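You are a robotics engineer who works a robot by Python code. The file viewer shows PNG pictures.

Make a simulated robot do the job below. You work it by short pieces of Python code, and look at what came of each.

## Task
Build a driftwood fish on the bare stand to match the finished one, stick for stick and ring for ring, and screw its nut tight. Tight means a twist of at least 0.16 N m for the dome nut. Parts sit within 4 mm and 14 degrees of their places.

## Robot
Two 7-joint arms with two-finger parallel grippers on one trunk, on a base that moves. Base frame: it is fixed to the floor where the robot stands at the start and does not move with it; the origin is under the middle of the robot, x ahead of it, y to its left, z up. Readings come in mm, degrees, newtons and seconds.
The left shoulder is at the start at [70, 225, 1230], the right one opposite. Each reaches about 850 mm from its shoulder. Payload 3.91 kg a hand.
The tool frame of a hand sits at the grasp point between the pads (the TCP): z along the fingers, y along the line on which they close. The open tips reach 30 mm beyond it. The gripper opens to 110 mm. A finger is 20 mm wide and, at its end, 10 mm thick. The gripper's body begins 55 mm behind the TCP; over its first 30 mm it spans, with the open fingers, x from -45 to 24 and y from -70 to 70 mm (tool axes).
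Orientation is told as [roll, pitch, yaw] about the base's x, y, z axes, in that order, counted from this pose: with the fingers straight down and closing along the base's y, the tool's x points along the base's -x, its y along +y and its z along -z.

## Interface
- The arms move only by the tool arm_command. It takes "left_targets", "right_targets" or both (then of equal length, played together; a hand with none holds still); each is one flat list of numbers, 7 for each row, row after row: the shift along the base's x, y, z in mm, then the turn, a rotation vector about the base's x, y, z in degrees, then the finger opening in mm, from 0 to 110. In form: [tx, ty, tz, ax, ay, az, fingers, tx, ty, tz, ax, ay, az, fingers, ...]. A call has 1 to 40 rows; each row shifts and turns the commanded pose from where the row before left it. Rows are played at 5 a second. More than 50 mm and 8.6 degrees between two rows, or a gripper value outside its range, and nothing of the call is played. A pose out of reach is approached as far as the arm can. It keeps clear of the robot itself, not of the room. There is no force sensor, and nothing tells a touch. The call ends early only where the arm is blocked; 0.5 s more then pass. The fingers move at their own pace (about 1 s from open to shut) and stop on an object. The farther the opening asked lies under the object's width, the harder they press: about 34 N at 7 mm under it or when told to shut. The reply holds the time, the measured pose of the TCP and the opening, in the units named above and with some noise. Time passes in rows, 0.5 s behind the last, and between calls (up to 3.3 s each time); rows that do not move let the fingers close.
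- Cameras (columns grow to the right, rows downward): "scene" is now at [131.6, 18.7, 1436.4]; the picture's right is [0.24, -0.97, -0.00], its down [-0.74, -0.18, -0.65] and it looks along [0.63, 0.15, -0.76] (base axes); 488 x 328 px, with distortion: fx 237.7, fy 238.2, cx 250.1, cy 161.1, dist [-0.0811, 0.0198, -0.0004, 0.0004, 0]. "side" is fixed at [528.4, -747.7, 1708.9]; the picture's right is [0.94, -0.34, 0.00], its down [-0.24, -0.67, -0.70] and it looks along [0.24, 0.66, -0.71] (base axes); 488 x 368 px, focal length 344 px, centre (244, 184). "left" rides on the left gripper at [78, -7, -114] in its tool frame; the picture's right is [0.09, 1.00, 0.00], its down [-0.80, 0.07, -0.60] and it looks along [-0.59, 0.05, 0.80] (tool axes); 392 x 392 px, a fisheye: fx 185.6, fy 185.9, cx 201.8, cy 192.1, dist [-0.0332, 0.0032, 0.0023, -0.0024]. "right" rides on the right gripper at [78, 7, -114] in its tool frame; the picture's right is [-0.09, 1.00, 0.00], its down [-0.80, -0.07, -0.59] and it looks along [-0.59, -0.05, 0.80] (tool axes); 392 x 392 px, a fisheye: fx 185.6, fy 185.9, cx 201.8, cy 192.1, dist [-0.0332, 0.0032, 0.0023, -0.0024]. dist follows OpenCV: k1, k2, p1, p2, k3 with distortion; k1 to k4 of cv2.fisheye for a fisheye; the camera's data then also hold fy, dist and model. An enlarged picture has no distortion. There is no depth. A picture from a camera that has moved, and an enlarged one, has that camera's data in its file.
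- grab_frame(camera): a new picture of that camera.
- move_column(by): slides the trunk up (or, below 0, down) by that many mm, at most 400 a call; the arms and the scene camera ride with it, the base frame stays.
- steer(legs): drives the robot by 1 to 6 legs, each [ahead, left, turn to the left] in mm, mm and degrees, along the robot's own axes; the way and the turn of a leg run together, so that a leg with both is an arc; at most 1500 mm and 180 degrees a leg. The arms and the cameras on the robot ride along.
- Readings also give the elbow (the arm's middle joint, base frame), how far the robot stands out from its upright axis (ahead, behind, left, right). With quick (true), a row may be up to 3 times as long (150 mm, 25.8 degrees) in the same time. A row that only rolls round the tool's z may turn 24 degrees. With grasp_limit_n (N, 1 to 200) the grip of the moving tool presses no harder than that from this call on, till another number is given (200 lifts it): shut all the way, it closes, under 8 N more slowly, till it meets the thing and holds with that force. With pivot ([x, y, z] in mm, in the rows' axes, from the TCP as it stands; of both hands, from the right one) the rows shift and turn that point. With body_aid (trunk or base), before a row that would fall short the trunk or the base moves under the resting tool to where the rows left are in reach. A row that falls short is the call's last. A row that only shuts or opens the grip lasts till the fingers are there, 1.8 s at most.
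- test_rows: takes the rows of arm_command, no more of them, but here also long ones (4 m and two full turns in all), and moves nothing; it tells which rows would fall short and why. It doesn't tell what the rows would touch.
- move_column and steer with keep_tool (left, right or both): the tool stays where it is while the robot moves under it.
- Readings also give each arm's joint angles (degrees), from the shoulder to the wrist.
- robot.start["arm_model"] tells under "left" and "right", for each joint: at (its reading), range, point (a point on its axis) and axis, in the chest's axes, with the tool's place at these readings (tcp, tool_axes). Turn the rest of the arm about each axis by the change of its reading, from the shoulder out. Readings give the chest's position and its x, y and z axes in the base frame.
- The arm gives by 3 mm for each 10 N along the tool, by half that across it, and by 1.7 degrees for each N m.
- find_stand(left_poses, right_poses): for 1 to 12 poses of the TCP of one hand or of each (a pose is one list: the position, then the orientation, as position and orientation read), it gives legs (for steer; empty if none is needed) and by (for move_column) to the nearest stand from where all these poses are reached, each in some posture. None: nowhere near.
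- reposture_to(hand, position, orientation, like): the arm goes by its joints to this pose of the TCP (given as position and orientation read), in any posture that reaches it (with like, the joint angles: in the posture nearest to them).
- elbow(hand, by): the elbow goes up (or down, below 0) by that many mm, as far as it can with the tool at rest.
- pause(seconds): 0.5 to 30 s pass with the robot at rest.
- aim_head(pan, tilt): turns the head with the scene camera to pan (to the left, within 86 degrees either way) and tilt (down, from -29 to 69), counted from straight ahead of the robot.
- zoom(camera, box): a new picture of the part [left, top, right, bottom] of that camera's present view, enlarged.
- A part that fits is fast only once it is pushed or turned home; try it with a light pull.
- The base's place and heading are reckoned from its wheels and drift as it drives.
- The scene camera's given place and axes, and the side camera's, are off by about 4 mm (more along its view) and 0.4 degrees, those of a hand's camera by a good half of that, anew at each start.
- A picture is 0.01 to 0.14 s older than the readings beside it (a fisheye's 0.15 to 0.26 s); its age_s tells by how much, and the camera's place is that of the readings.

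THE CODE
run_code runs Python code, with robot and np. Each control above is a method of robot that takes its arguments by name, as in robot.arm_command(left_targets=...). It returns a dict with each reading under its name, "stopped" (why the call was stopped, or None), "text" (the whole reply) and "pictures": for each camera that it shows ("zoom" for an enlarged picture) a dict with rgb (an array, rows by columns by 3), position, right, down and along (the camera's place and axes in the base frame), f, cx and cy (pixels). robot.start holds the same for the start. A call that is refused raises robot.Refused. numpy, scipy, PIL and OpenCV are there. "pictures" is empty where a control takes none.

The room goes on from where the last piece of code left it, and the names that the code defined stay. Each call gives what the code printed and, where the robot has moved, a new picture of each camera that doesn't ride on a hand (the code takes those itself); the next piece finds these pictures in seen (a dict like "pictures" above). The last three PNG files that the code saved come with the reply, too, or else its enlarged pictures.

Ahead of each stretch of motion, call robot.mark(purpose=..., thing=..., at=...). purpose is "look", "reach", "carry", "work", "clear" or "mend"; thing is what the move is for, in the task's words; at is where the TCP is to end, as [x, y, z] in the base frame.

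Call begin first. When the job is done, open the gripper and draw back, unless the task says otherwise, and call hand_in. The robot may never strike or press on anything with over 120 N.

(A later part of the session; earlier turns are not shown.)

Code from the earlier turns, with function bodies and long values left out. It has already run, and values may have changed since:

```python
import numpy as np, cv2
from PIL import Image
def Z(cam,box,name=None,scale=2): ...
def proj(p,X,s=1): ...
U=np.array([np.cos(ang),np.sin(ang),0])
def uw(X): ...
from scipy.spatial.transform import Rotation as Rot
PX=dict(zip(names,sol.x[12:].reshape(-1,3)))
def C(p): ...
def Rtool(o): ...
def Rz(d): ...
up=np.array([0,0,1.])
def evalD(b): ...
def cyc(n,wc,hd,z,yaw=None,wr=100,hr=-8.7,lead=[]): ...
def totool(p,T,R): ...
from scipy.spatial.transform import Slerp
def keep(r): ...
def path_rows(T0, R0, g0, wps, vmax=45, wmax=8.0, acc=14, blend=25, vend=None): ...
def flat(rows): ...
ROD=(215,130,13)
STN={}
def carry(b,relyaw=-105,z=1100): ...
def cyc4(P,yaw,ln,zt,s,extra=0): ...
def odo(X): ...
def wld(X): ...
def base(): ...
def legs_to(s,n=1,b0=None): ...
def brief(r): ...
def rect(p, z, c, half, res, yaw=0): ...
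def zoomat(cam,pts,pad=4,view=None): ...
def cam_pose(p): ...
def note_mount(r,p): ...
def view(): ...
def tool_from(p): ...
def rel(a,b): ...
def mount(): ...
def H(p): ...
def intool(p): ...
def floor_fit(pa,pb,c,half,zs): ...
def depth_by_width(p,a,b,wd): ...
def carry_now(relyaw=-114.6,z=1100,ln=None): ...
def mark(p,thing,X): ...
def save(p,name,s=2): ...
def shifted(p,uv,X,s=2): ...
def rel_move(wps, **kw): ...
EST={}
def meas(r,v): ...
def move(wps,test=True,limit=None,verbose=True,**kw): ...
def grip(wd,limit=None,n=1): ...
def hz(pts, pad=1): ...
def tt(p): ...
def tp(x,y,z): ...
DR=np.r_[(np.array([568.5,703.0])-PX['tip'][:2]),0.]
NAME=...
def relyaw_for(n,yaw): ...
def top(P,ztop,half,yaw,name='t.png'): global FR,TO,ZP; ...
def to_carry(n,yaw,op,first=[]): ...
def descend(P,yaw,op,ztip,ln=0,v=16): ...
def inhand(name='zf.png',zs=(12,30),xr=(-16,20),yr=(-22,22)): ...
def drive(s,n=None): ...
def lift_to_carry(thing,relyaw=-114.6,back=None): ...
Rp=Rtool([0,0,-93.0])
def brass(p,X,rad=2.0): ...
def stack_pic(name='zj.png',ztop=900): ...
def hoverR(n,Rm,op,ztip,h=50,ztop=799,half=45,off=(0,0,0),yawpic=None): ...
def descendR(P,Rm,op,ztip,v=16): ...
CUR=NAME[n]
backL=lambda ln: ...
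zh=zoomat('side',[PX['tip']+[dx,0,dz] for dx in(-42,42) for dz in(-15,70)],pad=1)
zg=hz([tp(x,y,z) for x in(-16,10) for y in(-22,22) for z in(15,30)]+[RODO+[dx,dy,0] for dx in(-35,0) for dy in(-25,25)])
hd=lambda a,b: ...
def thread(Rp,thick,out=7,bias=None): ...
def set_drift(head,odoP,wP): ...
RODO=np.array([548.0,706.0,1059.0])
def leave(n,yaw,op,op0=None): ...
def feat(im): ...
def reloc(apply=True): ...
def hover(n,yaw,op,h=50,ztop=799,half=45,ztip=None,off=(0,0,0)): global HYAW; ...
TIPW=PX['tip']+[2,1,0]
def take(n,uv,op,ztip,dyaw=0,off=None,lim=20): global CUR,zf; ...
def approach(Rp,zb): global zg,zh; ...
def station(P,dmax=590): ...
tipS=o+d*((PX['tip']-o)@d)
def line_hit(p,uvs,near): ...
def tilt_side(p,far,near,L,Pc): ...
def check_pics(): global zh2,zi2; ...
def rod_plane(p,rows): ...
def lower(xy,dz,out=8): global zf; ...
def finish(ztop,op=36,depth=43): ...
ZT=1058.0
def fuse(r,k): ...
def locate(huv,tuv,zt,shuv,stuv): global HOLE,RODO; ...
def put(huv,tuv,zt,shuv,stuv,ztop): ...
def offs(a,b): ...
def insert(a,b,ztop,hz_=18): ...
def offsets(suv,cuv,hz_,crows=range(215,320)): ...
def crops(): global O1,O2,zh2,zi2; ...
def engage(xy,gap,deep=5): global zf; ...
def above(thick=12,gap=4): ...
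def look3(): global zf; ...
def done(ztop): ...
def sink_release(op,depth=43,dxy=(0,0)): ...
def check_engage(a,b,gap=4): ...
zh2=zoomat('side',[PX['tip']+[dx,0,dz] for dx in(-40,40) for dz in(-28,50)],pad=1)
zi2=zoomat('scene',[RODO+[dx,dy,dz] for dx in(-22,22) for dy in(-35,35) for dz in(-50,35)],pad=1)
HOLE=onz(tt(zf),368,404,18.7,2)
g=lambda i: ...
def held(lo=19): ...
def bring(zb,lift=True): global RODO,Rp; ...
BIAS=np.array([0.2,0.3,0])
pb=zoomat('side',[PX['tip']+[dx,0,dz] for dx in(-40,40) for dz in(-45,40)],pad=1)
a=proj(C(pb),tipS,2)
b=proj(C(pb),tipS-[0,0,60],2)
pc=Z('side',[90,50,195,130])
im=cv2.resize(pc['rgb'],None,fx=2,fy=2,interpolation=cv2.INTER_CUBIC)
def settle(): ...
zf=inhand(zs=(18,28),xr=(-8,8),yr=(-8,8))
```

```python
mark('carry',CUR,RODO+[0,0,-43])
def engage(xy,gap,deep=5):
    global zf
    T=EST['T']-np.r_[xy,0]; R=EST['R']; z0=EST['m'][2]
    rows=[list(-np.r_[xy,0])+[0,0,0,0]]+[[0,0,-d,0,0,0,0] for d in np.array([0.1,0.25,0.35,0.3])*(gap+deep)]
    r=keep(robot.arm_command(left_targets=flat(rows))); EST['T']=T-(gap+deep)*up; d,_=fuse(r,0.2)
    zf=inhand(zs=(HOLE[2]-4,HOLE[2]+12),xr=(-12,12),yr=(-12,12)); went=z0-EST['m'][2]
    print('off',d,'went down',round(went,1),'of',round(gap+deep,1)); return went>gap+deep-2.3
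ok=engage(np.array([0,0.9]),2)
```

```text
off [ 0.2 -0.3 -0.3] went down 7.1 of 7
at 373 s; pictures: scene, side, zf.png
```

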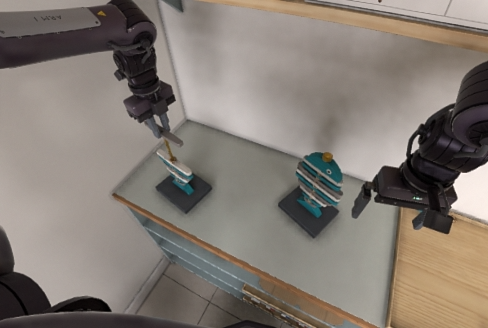

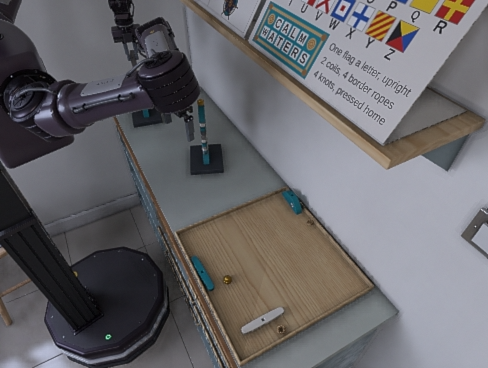

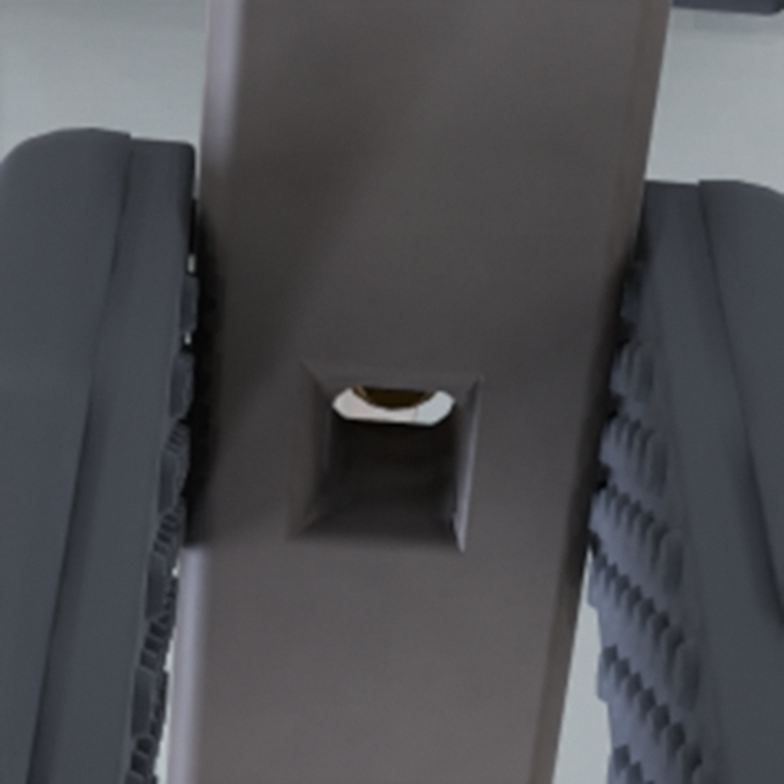

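```python
done(980)
def hoverR(n,Rm,op,ztip,h=50,ztop=799,half=45,off=(0,0,0),yawpic=None):
    drive(STN[n][0]); reloc()
    P=odo(PX[n]+off); Rm=Rz(DR[2])@Rm; T=np.array([P[0],P[1],ztip])-30*Rm[:,2]
    Uo=Rz(DR[2])@U
    Th=T-h*Rm[:,2]-5*Uo; u1=uw(wld(Th))[0]; T0=EST['T']; u0=uw(wld(T0))[0]; sl=Slerp([0,1],Rot.from_matrix([EST['R'],Rm]))
    f=np.clip((735-u0)/(u1-u0),0,1)*0.8; Tm=T0+(Th-T0)*f; Tm[2]=975
    move([(Tm,sl(0.4).as_matrix(),op),(Th-30*Rm[:,2]-25*Uo,sl(0.95).as_matrix(),op),(Th,Rm,op,25)],blend=25)
    settle()
    global HYAW; HYAW=yawpic+DR[2]
    return top(odo(PX[n]),ztop,half,HYAW)
leave('rB',8.7,36)
hoverR('rB',Rtool([0,-10,8.7]),36,788.2,h=50,ztop=790.6,half=45,off=-2*U,yawpic=8.7)
```

```text
sank 72.9 of 72.3
grip 36.2 t 375.8 off [ 0.7  0.2 -2.1]
DR [-10.  -21.3   4.6]
15 rows t 379.2 at [ 401.7  519.  1100.1] off [-0.9 -0.6  0.3] [-0.15, 0.38, -0.08] grip 36.2 j [132, 56, -123, 131, -78, 19, 120] elb [ 319.  630. 1414.]
legs [[4.3, -216.5, -25.45], [96.9, -193.6, -25.45]] landed off [ 2.3 -5.7  0.6] t 382.8 hand off [-1.6 -2.  -0.8]
reloc shift [-3.1  4.4  0. ] turn 0.4 score 0.86
DR [-14.2 -22.5   5. ]
14 rows t 386.8 at [962.  -78.3 867.1] off [ 0.5 -0.   0.4] [-0.06, 0.01, -0.0] grip 36.2 j [85, 54, -118, 69, -53, 0, 146] elb [ 711. -104. 1270.]
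settled by [-0.2  0.1 -0.1]
mm per px 0.125
at 387 s; pictures: scene, side, zj.png, t.png
```

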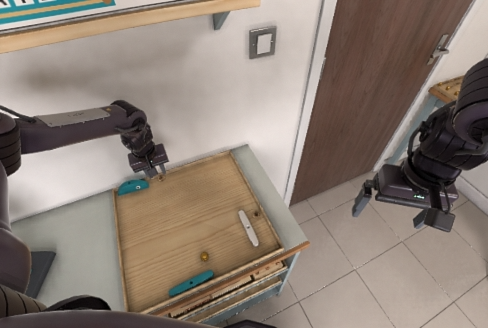

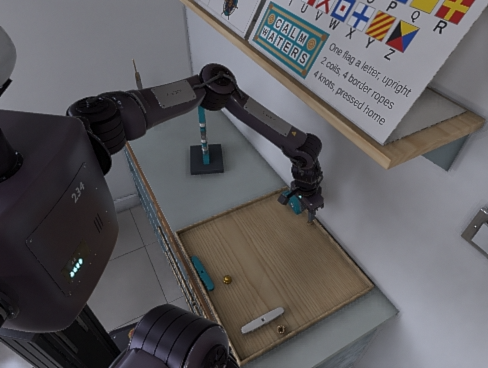

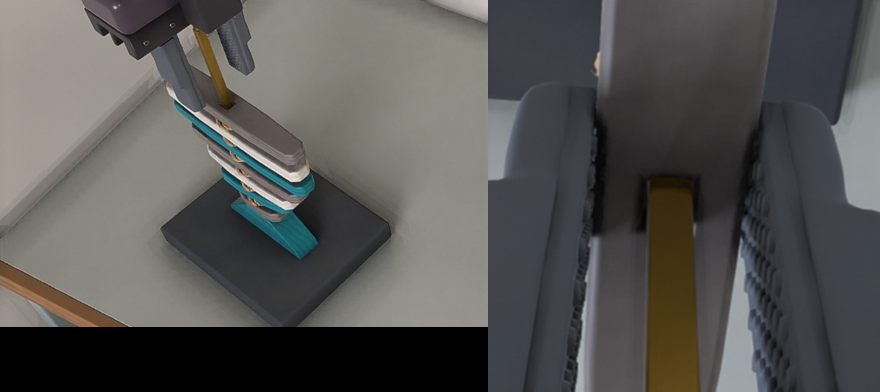

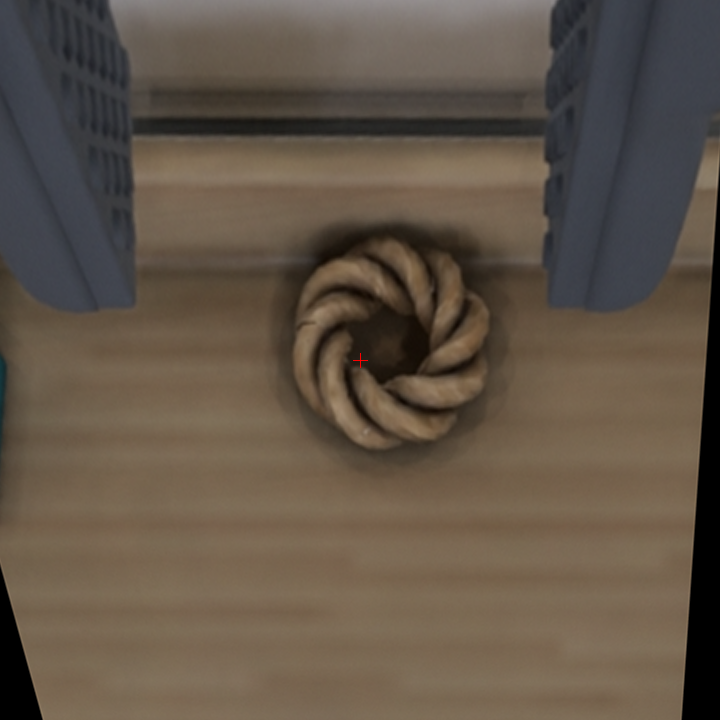

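```python
CUR=NAME['rB']; Rg=Rtool([0,-10,HYAW])
descendR(TO(391,359),Rg,36,788.0,v=10)
w=grip(0,20); print(EST['m'])
zf=inhand()
c5=Z('side',[285,190,345,245],'c5.png',1)
```

```text
5 rows t 388.7 at [978.  -78.4 817.4] off [-0.  -0.3 -0.6] [-0.0, 0.02, -0.03] grip 36.2 j [78, 46, -120, 56, -47, 5, 145] elb [ 714. -140. 1241.]
grip 25.0 t 389.9 off [-0.2 -0.2 -0.6]
[977.7 -78.7 816.7]
6.69 times; it has an f, cx and cy of its own {'f': 2299.8, 'cx': -231.1, 'cy': -40.1}
at 390 s; pictures: scene, side, zf.png, c5.png
```

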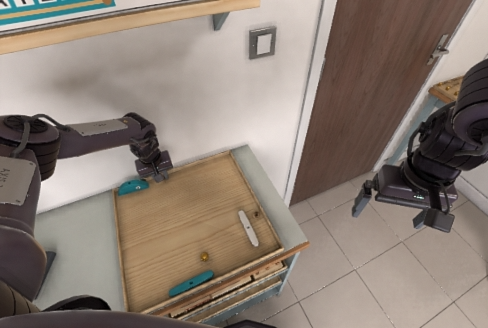

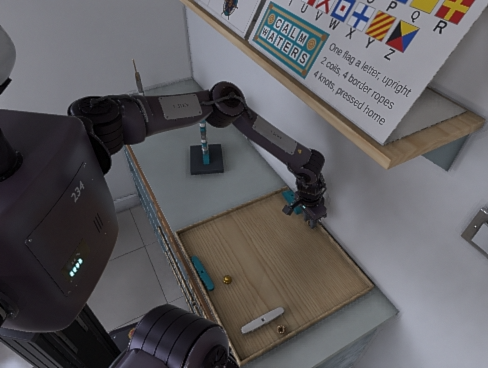

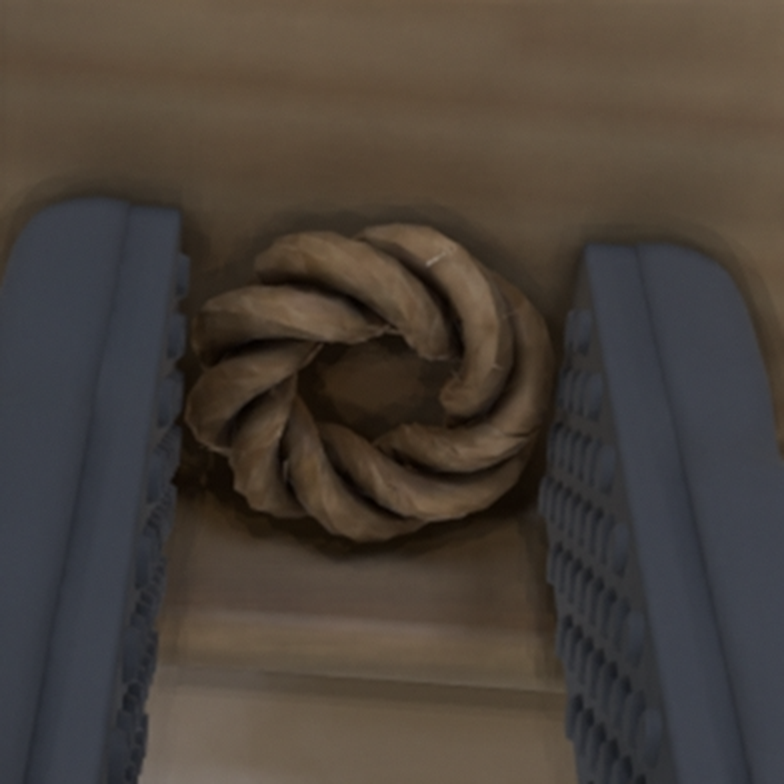

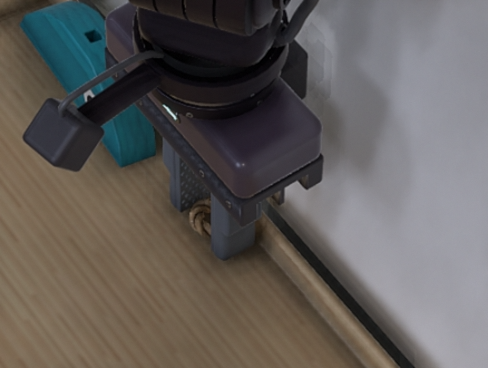

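```python
def approach(Rp,zb,hole=None):
    global zg,zh
    Tpre=RODO+(zb+24)*up-33*Rp[:,1]
    if hole is not None: Tpre[:2]-=(Rp@hole)[:2]
    move([((EST['T']+Tpre)/2*[1,1,0]+[0,0,max(Tpre[2],EST['T'][2])+4],Rp,0),(Tpre,Rp,0)]); settle()
    zg=hz([tp(x,y,z) for x in(-10,10) for y in(-13,13) for z in(15,30)]+[RODO+[dx,dy,0] for dx in(-16,16) for dy in(-18,18)]); save(zg,'zg.png')
    zh=zoomat('side',[PX['tip']+[dx,0,dz] for dx in(-66,18) for dz in(-15,60)],pad=1); save(zh,'zh.png',1)
def bring(zb,lift=True,ln=0,hole=None):
    global RODO,Rp
    RODO=np.r_[odo(TIPW)[:2],ZT]; Rp=Rtool([0,-ln,-93+DR[2]])
    if lift: lift_to_carry(CUR,back=backL(ln))
    else: Tc,Rc=carry_now(); move([(Tc,Rc@backL(ln),0)])
    held(); drive(ROD); held(); approach(Rp,zb,hole)
    b=zf['rgb']; a=zh['rgb']; o=np.zeros((392,a.shape[1]+b.shape[1],3),np.uint8); o[:a.shape[0],:a.shape[1]]=a; o[:,a.shape[1]:]=b
    Image.fromarray(o).save('zh.png'); import os
    if os.path.exists('zf.png'): os.remove('zf.png')
bring(31,ln=10,hole=np.array([0,0,27.]))
```

```text
23 rows t 395.5 at [ 710.1 -211.3 1100. ] off [ 0.5  1.2 -0. ] [-0.25, 0.08, 0.25] grip 25.0 j [127, 64, -119, 127, -78, 23, 38] elb [ 679.  -39. 1376.]
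legs [[-99.3, 197.0, 25.35], [-5.4, 220.5, 25.35]] landed off [ 2.1  1.5 -1.2] t 399.1 hand off [-2.3  5.1  0.1]
8 rows t 401.1 at [ 454.6  729.  1112.5] off [ 0.1 -1.1 -1.8] [0.02, -0.04, -0.23] grip 25.0 j [126, 54, -132, 80, -83, 32, -4] elb [ 348.  628. 1397.]
settled by [ 0.3 -0.2  0.2]
at 402 s; pictures: scene, side, zg.png, zh.png
```

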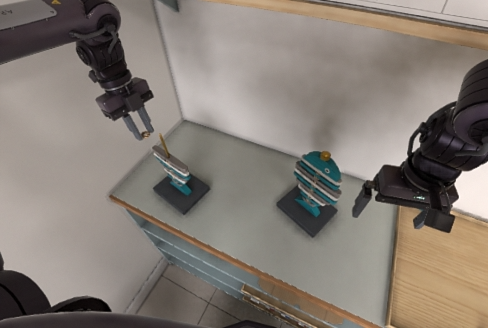

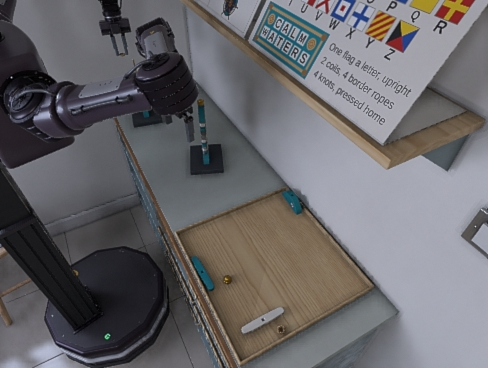

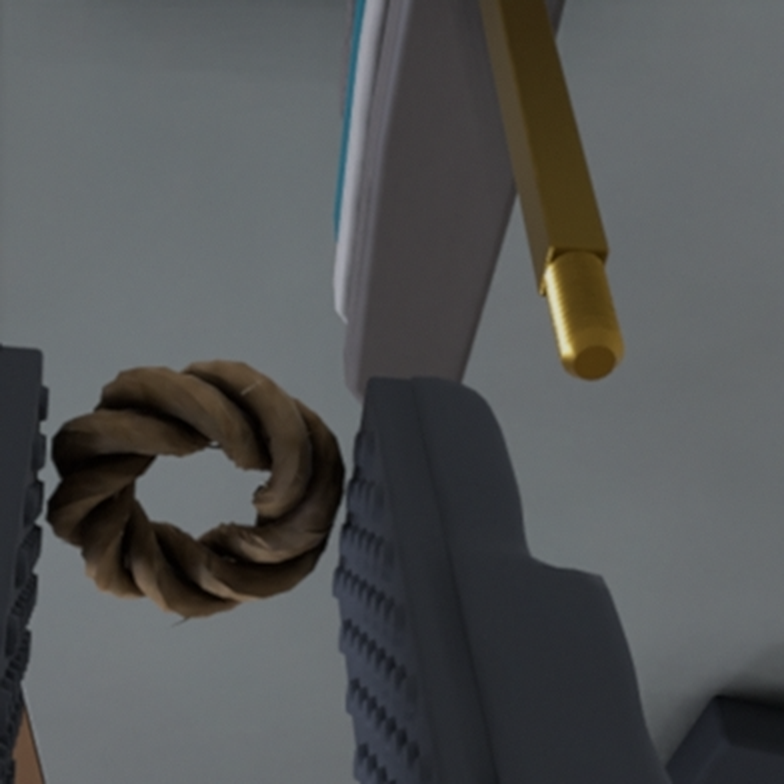

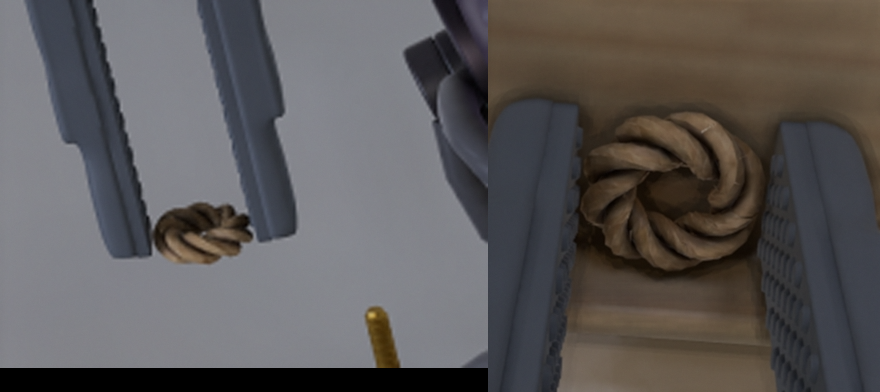

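```python
def above(thick=12,gap=5):
    X=RODO+BIAS; Ta=X-Rp@HOLE+(thick+gap)*up
    move([(Ta+9*up,Rp,0,18),(Ta,Rp,0,6)],blend=4); settle()
    look3()
BIAS=np.array([0,0.3,0])
locate((198,490),(595,362),27.5,(203,233),(376,312))
above(4,5)
```

```text
first z 1058.5
hole [-0.3  0.1 27.2] tip [ 492.6  722.7 1058.7] [0.11, 0.11] moved [ 4.9 -3.5  0.7]
5 rows t 403.7 at [ 492.1  727.6 1094.8] off [-0.9 -1.3  1. ] [0.01, 0.19, 0.25] grip 25.0 j [120, 48, -130, 73, -80, 34, -3] elb [ 381.  614. 1394.]
settled by [-0.2  0.1 -0. ]
at 404 s; pictures: scene, side, zh.png
```

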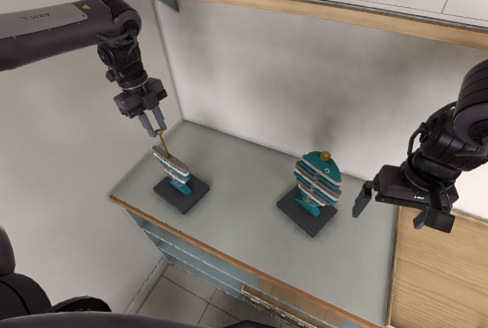

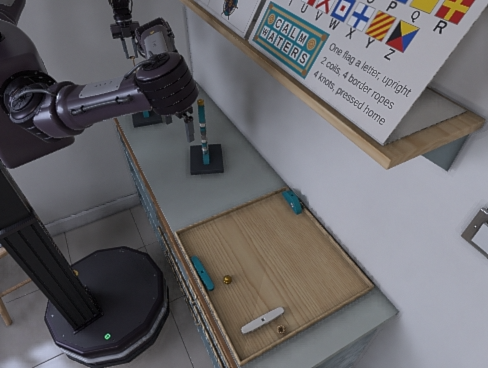

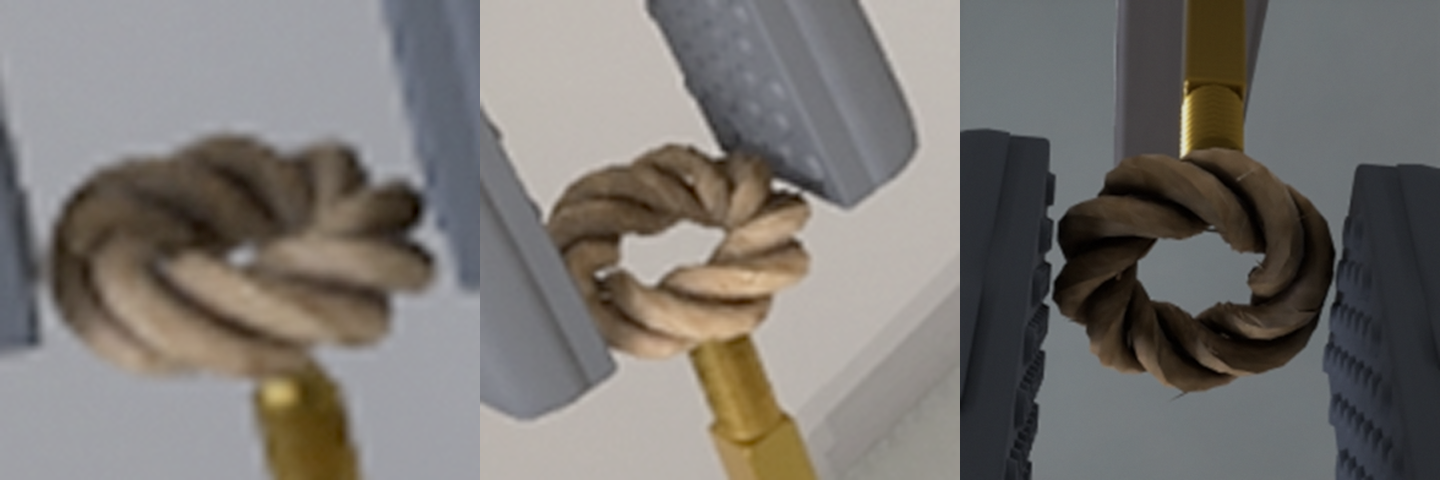

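```python
def offs(a,b,crows=range(200,275)):
    s=(O1+np.array(a)/4)*2; c=(O2+(np.array(b)-[480,0])/4)*2
    return offsets(s,c,(EST['m']+EST['R']@HOLE)[2]-ZT,crows=crows)
xy=offs((241,255),(674,252)); xy2=(EST['m']+EST['R']@HOLE-RODO)[:2]; print('by readings',xy2)
if abs(xy-xy2)[0]<1.5 and abs(xy-xy2)[1]<2.6:
    c=np.array([0.75*xy[0]+0.25*xy2[0],0.55*xy[1]+0.45*xy2[1]])
    ok=engage(0.85*c,9.5,deep=5); print(ok)
```

```text
laterals 1.45 0.8 hole - rod [-1.5 -1.4] height over tip 9.3 expected 10.7
by readings [-1.1 -0.9]
off [ 0.8  0.6 -0.4] went down 15.5 of 14.5
True
at 406 s; pictures: scene, side, zf.png
```

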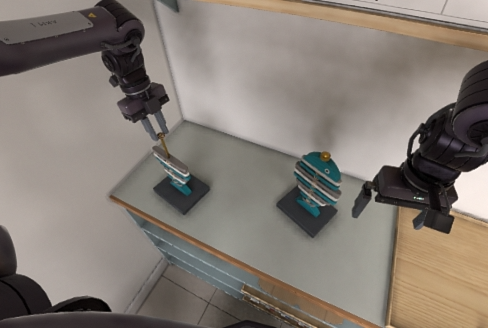

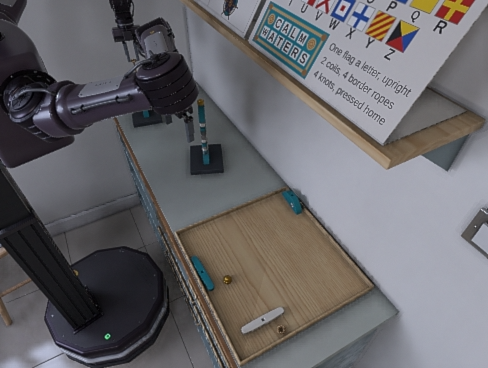

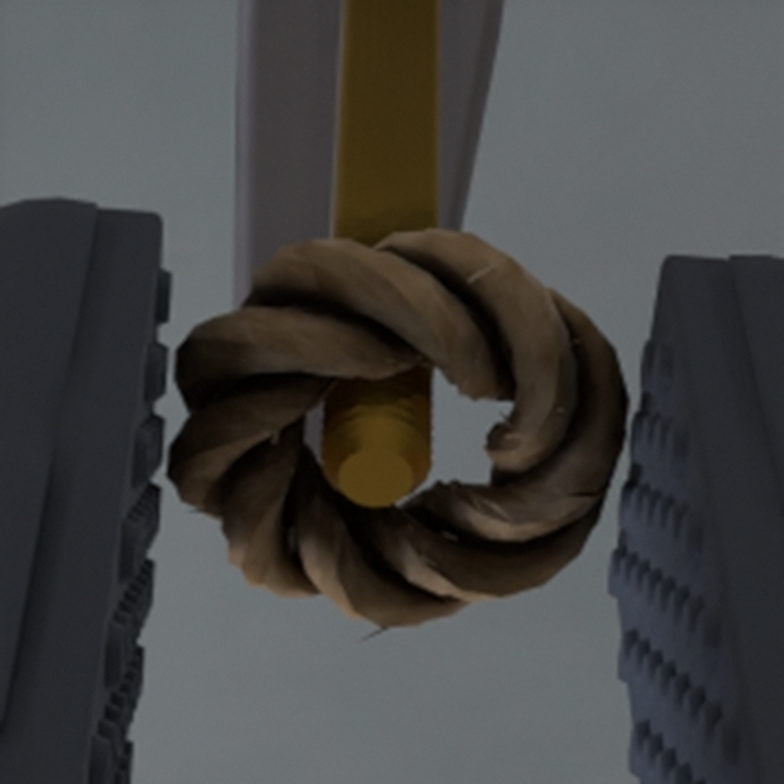

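```python
def finish(ztop,op=36,depth=43,dxy=(0,0)):
    sink_release(op,depth,dxy); set_drift(DR[2],RODO,TIPW)
    p=stack_pic('zj.png',ztop); b=np.array(Image.open('zf.png').resize((392,392))); a=p['rgb']
    o=np.zeros((392,a.shape[1]+392,3),np.uint8); o[:a.shape[0],:a.shape[1]]=a; o[:,a.shape[1]:]=b
    Image.fromarray(o).save('zj.png'); import os; os.remove('zf.png')
def sink_release(op,depth=43,dxy=(0,0)):
    T=EST['T'].copy(); T[2]=RODO[2]-depth; T[:2]+=dxy; z0=EST['m'][2]; dz=EST['T'][2]-T[2]
    wps=[(T,EST['R'],0,14)]
    if np.any(dxy): wps=[(np.r_[T[:2],EST['T'][2]-3],EST['R'],0,4)]+wps
    move(wps,verbose=False,acc=6,blend=1)
    went=z0-EST['m'][2]; print('sank',round(went,1),'of',round(dz,1))
    p=inhand('zf.png',zs=(0,30))
    if went<dz-3.5: raise RuntimeError('held up')
    mark('clear',CUR,RODO+55*up); grip(op)
finish(990,depth=41,dxy=(-0.9,0))
leave('tM',-80.3,30)
hover('tM',-80.3,30,half=72,ztop=799,h=45,off=12*U)
```

```text
sank 61.8 of 62.6
grip 35.9 t 408.4 off [-0.4  0.5  0.4]
DR [ -9.3 -26.    5. ]
13 rows t 412.0 at [ 404.2  518.7 1100.2] off [1.6 0.3 0.5] [0.18, 0.03, -0.31] grip 29.9 j [131, 56, -122, 131, -79, 19, 107] elb [ 326.  636. 1411.]
legs [[3.7, -163.9, -23.9], [69.7, -148.3, -23.9]] landed off [-3.3  2.9 -0. ] t 415.5 hand off [ 0.9 -4.7  1.2]
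reloc shift [-4.9 -1.2  0. ] turn 0.0 score 0.75
DR [-14.2 -27.2   5. ]
9 rows t 417.7 at [ 608.1 -172.2  864. ] off [ 1.3 -0.8  0.5] [0.12, -0.06, -0.3] grip 29.9 j [91, 30, -127, 116, -56, -15, 118] elb [ 711.  -97. 1289.]
mm per px 0.2
at 418 s; pictures: scene, side, zj.png, t.png
```

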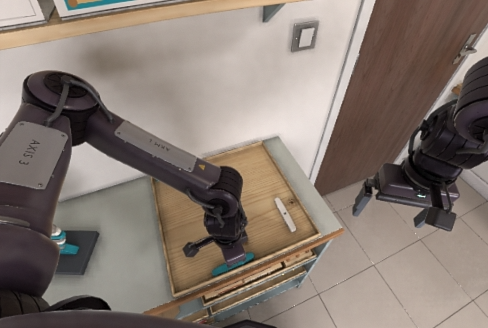

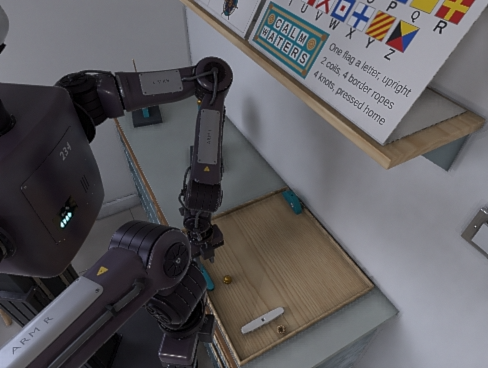

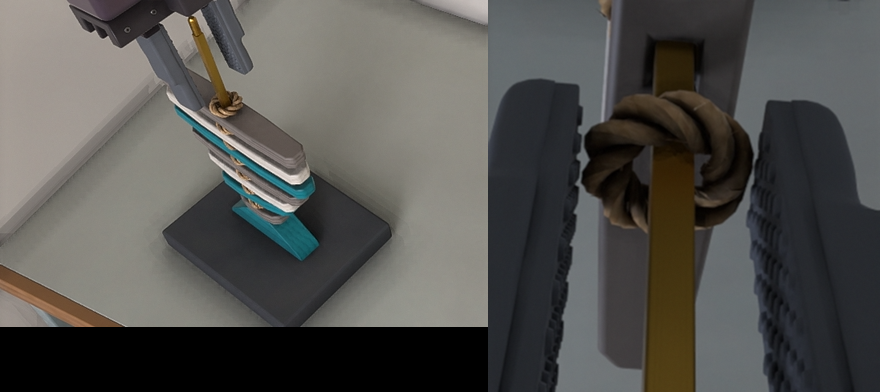

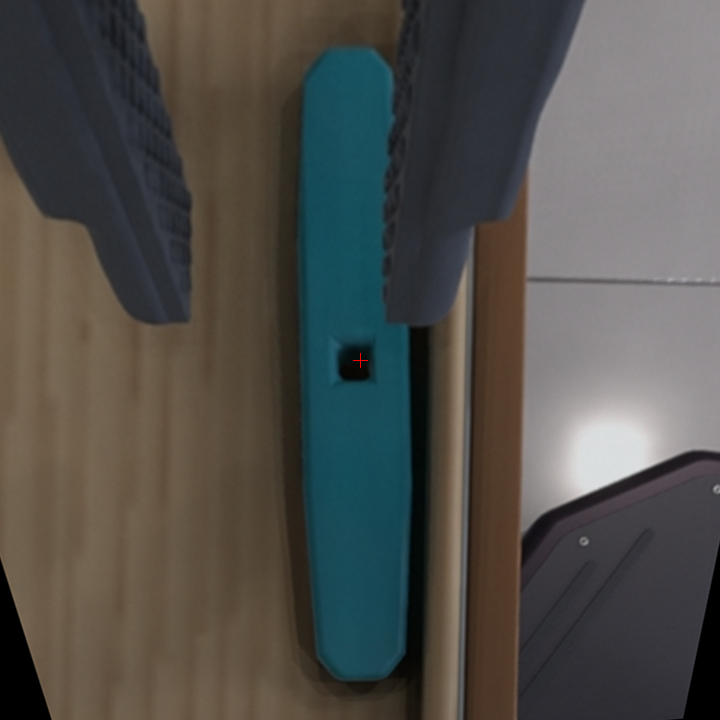

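```python
CUR=NAME['tM']; Pg=TO(354,362); Rg=Rtool([0,0,HYAW+1.3]); ey=Rg[:,1]
P0=np.r_[Pg[:2],0]+19.5*ey
mark('work',CUR,P0+16*ey+[0,0,826.5])
move([(P0+[0,0,838],Rg,30,16),(P0+[0,0,826.5],Rg,30,5)],blend=3,acc=6)
print('pressed',EST['m'][2],EST['T'][2])
zf=inhand(zs=(20,35),yr=(-42,10),xr=(-20,25))
```

```text
6 rows t 419.3 at [ 615.3 -168.1  827.1] off [-0.7  1.2  1.8] [-0.3, 0.22, 0.09] grip 29.9 j [83, 32, -126, 110, -53, -18, 112] elb [ 710.  -85. 1258.]
pressed 828.3452254124239 827.0535676237272
at 419 s; pictures: scene, side, zf.png
```

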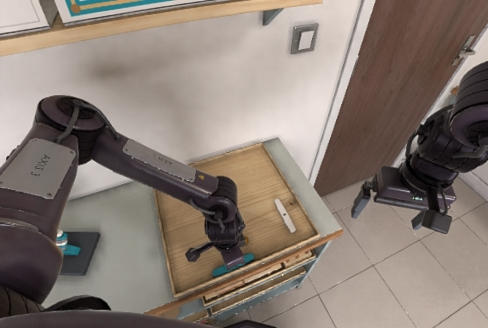

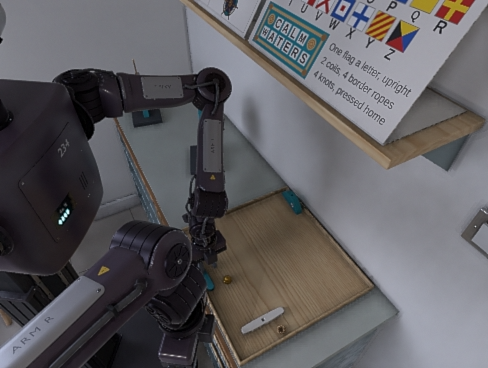

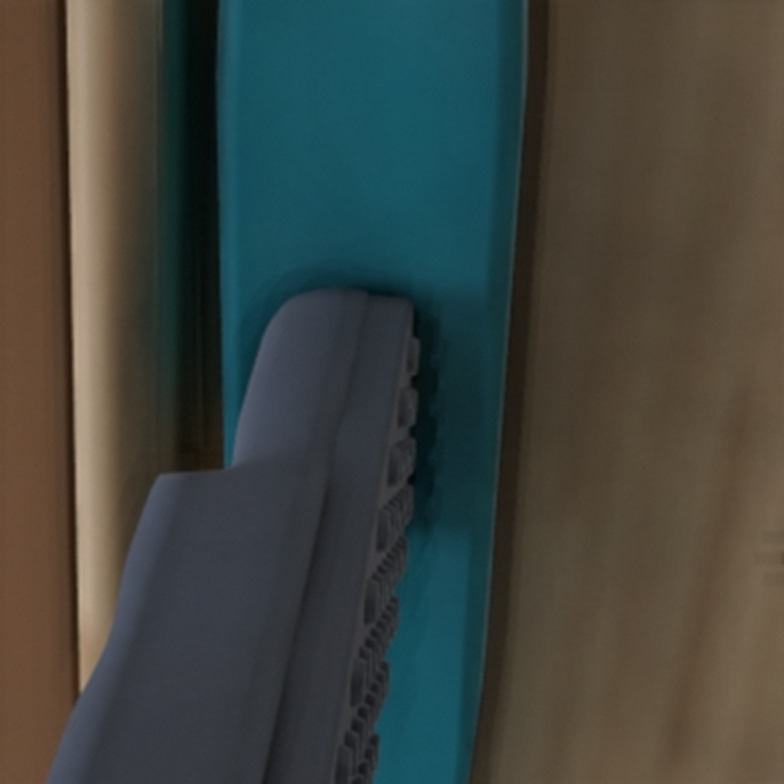

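```python
T=np.r_[EST['T'][:2],826.5]; EST['T']=T.copy()
rows=[list(ey*d+[0,0,z])+[0,0,0,30] for d,z in[(1,-0.8),(3,0),(4.5,0),(4.5,0),(3,0),(1,0),(0,0),(0,5),(-2,6),(-8,2),(-8,0),(-2,0)]]
r=keep(robot.arm_command(left_targets=flat(rows))); EST['T']=T+np.array(rows)[:,:3].sum(0); print(fuse(r,0.3)); settle()
HYAW=HYAW+1.3
top(Pg+16*ey,799,72,HYAW)
print('hand at',FR(EST['T']))
```

```text
(array([-0.6,  0.9, -0.5]), array([-0.2,  0. ,  0.1]))
settled by [ 0.  -0.  -0.1]
mm per px 0.2
hand at [358.8 364.3]
at 423 s; pictures: scene, side, t.png
```

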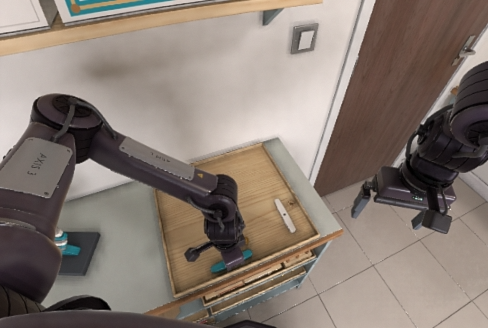

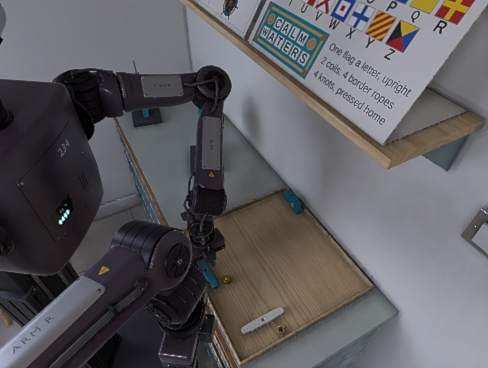

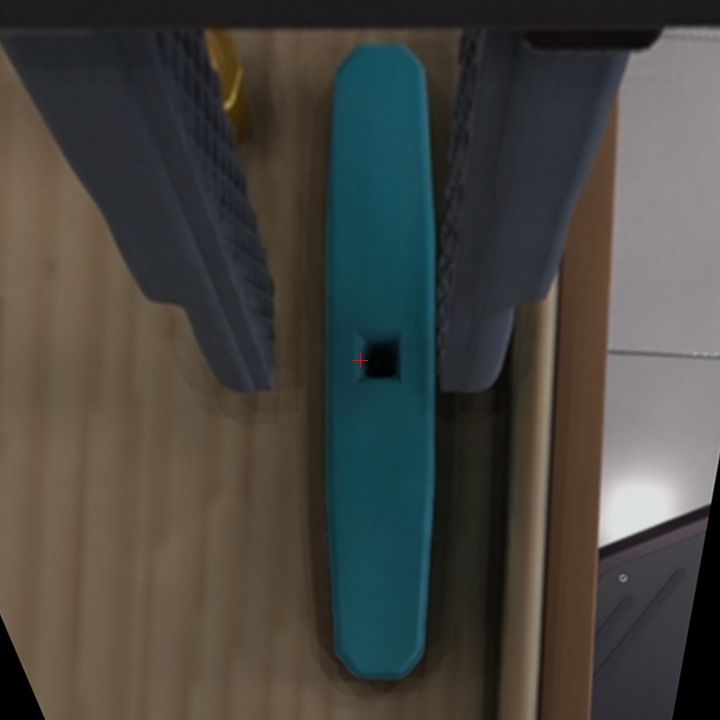

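```python
Pg=TO(378,357); Rg=Rtool([0,0,HYAW-0.2])
mark('reach',CUR,np.r_[Pg[:2],817.5])
T=np.r_[Pg[:2],817.6]
move([(T+15*up,Rg,30,6),(T,Rg,30,7)],blend=2,acc=6)
print(EST['m'])
if EST['m'][2]<820:
    w=grip(0,34); zf=inhand()
    if 20<w<24: bring(31.5)
```

```text
4 rows t 423.7 at [ 608.7 -170.9  817.3] off [-0.6  0.4 -1. ] [0.28, -0.34, 0.31] grip 29.9 j [82, 29, -127, 109, -53, -19, 114] elb [ 706.  -96. 1250.]
[ 608.2 -170.6  816.6]
grip 21.3 t 424.5 off [-0.9 -0.4 -0.4]
12 rows t 427.5 at [ 674.   -87.7 1099.9] off [ 0.4  0.1 -0.5] [-0.28, 0.04, 0.17] grip 21.3 j [132, 57, -122, 131, -78, 18, 45] elb [ 670.   68. 1408.]
legs [[-67.6, 144.3, 24.5], [-1.7, 159.4, 24.5]] landed off [ 1.3 -2.   1.3] t 431.0 hand off [-6.7  1.4  0.1]
8 rows t 433.2 at [ 454.7  720.6 1113.7] off [-0.1  0.4  0.7] [0.03, -0.01, 0.07] grip 21.3 j [130, 48, -137, 86, -76, 26, 4] elb [ 340.  615. 1425.]
settled by [-0.1  0.1 -0.1]
at 434 s; pictures: scene, side, zg.png, zh.png
```

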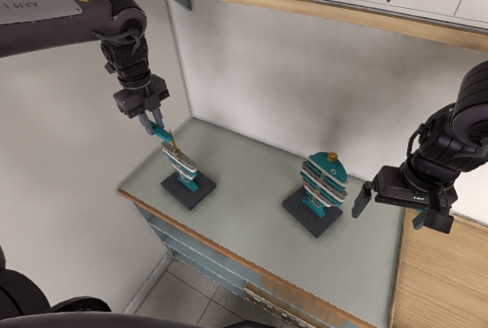

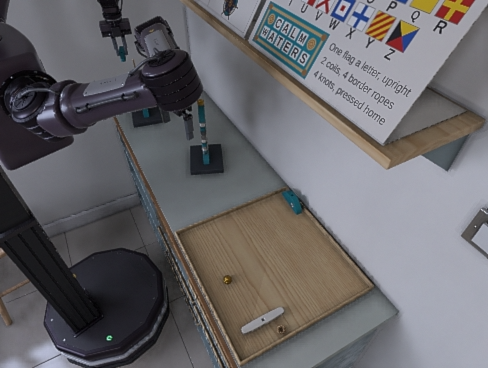

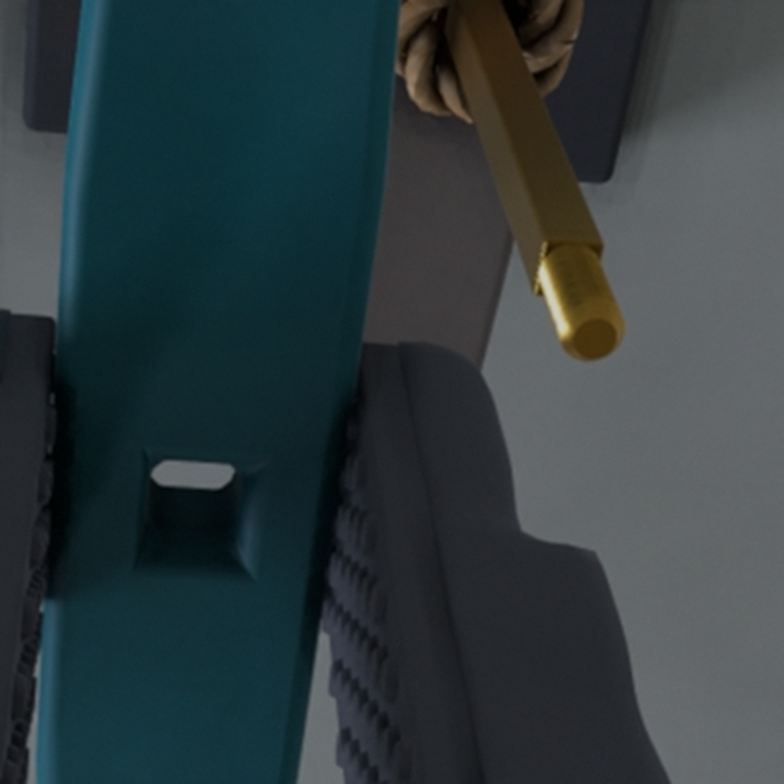

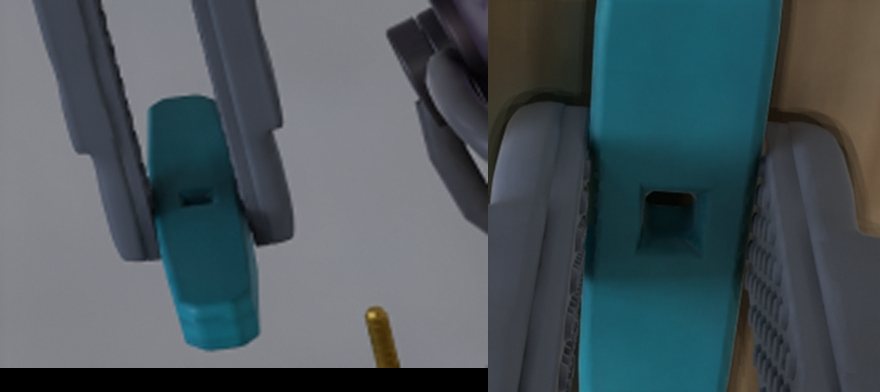

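```python
BIAS=np.array([0,0.3,0]); locate((192,513),(594,339),19.3,(197,197),(376,312)); above(12.5,5)
```

```text
first z 1057.3
hole [-0.1 -0.2 19. ] tip [ 491.4  721.8 1057.6] [0.04, 0.04] moved [ 3.6  0.3 -0.4]
5 rows t 434.9 at [ 491.9  722.1 1094. ] off [ 1.1 -0.1 -0.5] [0.02, 0.05, 0.15] grip 21.3 j [123, 42, -135, 78, -73, 28, 5] elb [ 378.  599. 1414.]
settled by [-0.  -0.2 -0. ]
at 435 s; pictures: scene, side, zh.png
```

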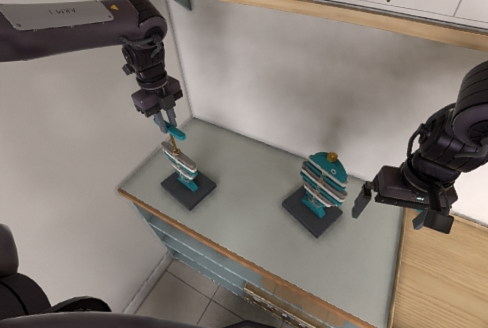

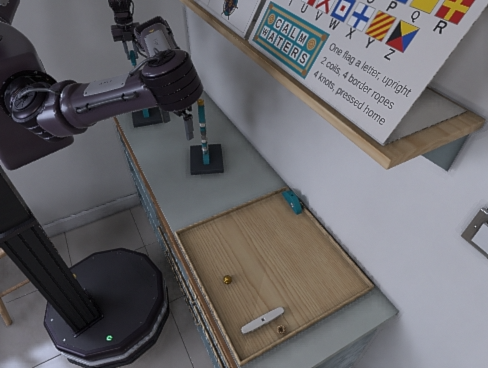

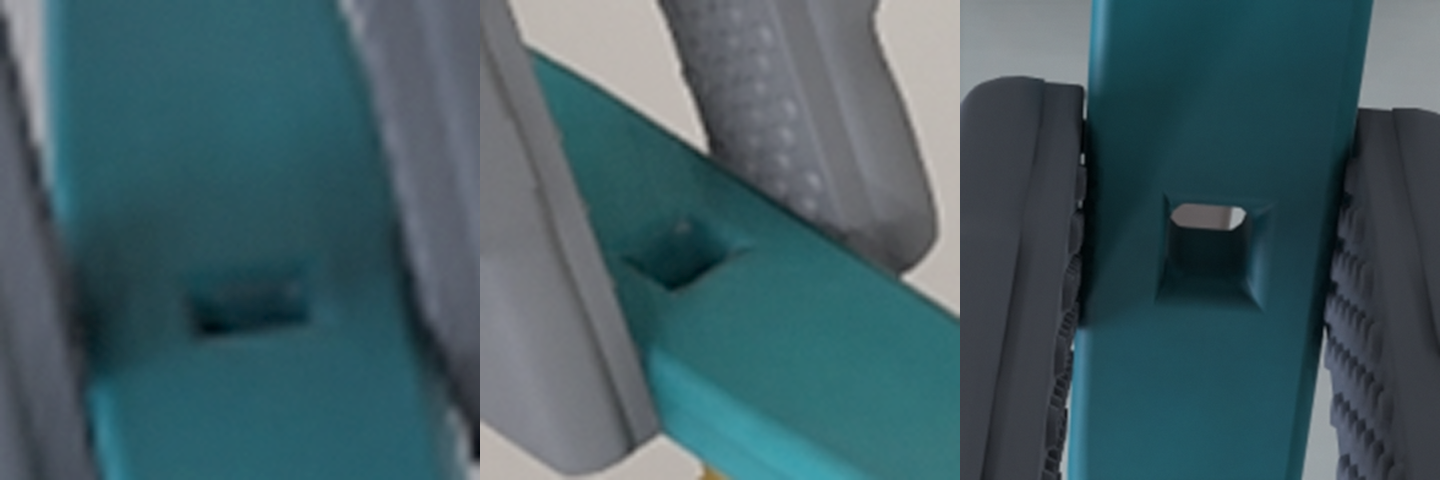

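```python
import inspect
print(offs((251,301),(683,255))); print((EST['m']+EST['R']@HOLE-RODO))
```

```text
laterals -0.67 -1.65 hole - rod [ 0.6 -2.7] height over tip 14.2 expected 16.6
[ 0.6 -2.7]
[ 1.1 -0.  17. ]
at 435 s; pictures: none, as the robot has not moved
```

```python
pts,az,el=rod_plane(zi2,range(200,275)); print(np.array(pts)[::5])
a=zi2['rgb']; b=zh2['rgb']; print(a.shape,b.shape,O1,O2)
Image.fromarray(a).resize((a.shape[1]*2,a.shape[0]*2),Image.BICUBIC).save('a.png'); Image.fromarray(b).resize((b.shape[1]*2,b.shape[0]*2),Image.BICUBIC).save('b.png')
```

```text
[[247.1 200.5]
 [248.9 205.5]
 [250.7 210.5]
 [252.4 215.5]
 [254.2 220.5]
 [255.9 225.5]
 [257.7 230.5]
 [259.4 235.5]
 [261.2 240.5]
 [263.1 245.5]
 [264.8 250.5]
 [266.5 255.5]
 [268.3 260.5]
 [270.1 265.5]
 [271.7 270.5]]
(327, 488, 3) (368, 488, 3) [200 156] [173  56]
at 435 s; pictures: a.png, b.png
```

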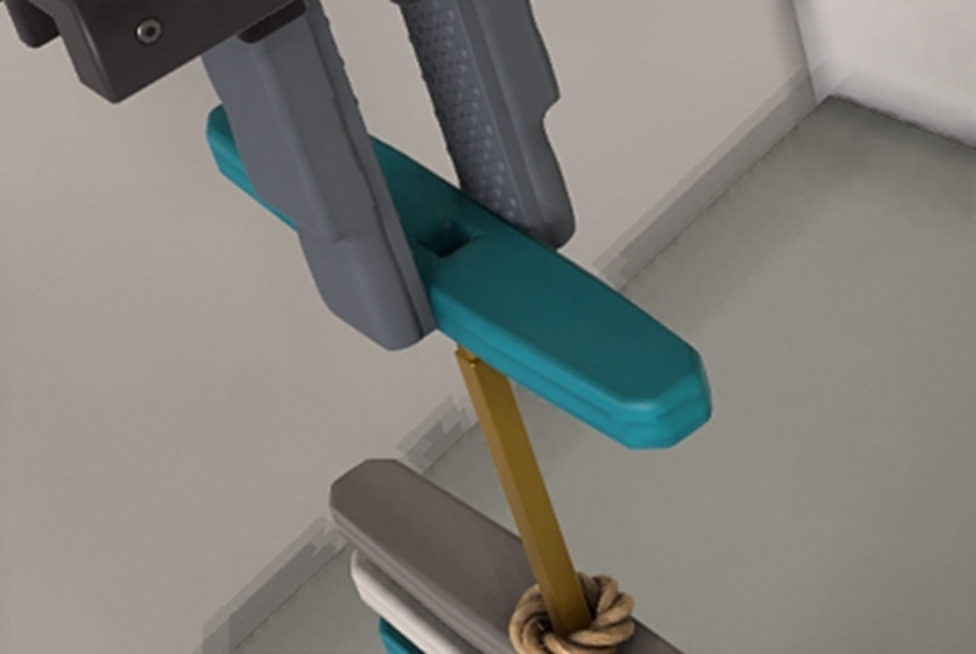

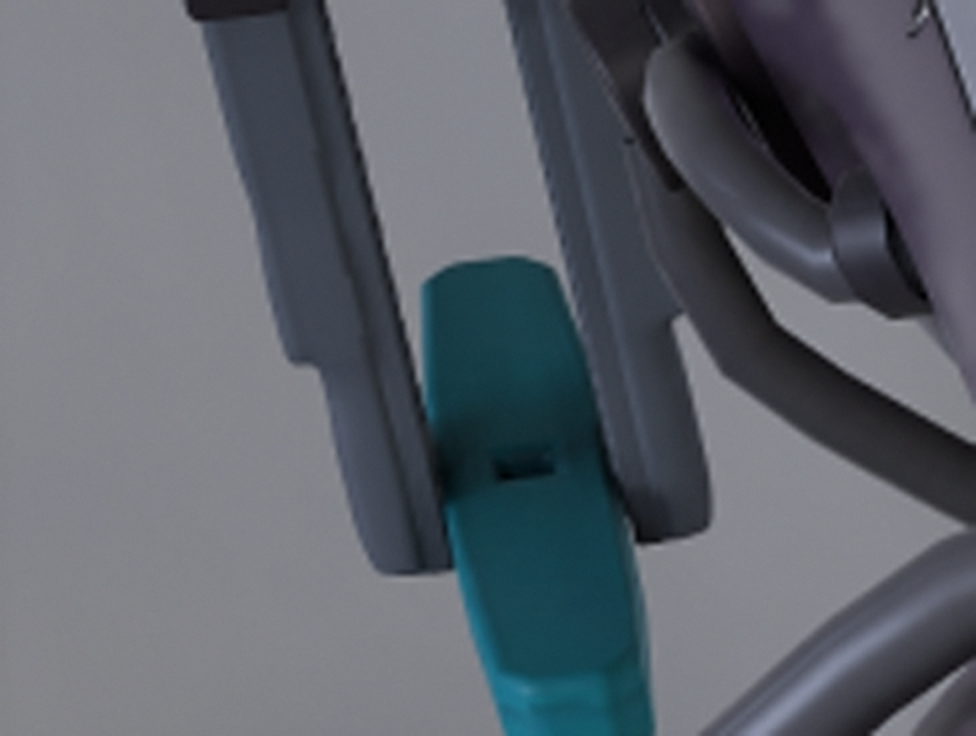

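```python
ok=engage(np.array([0.65,-1.0]),2.8); print(ok)
save(zf,'a.png') if False else None
Image.fromarray(zf['rgb']).resize((784,784),Image.BICUBIC).save('a.png')
```

```text
off [ 0.8  0.  -1.5] went down 9.0 of 7.8
True
at 437 s; pictures: scene, side, zf.png, a.png
```

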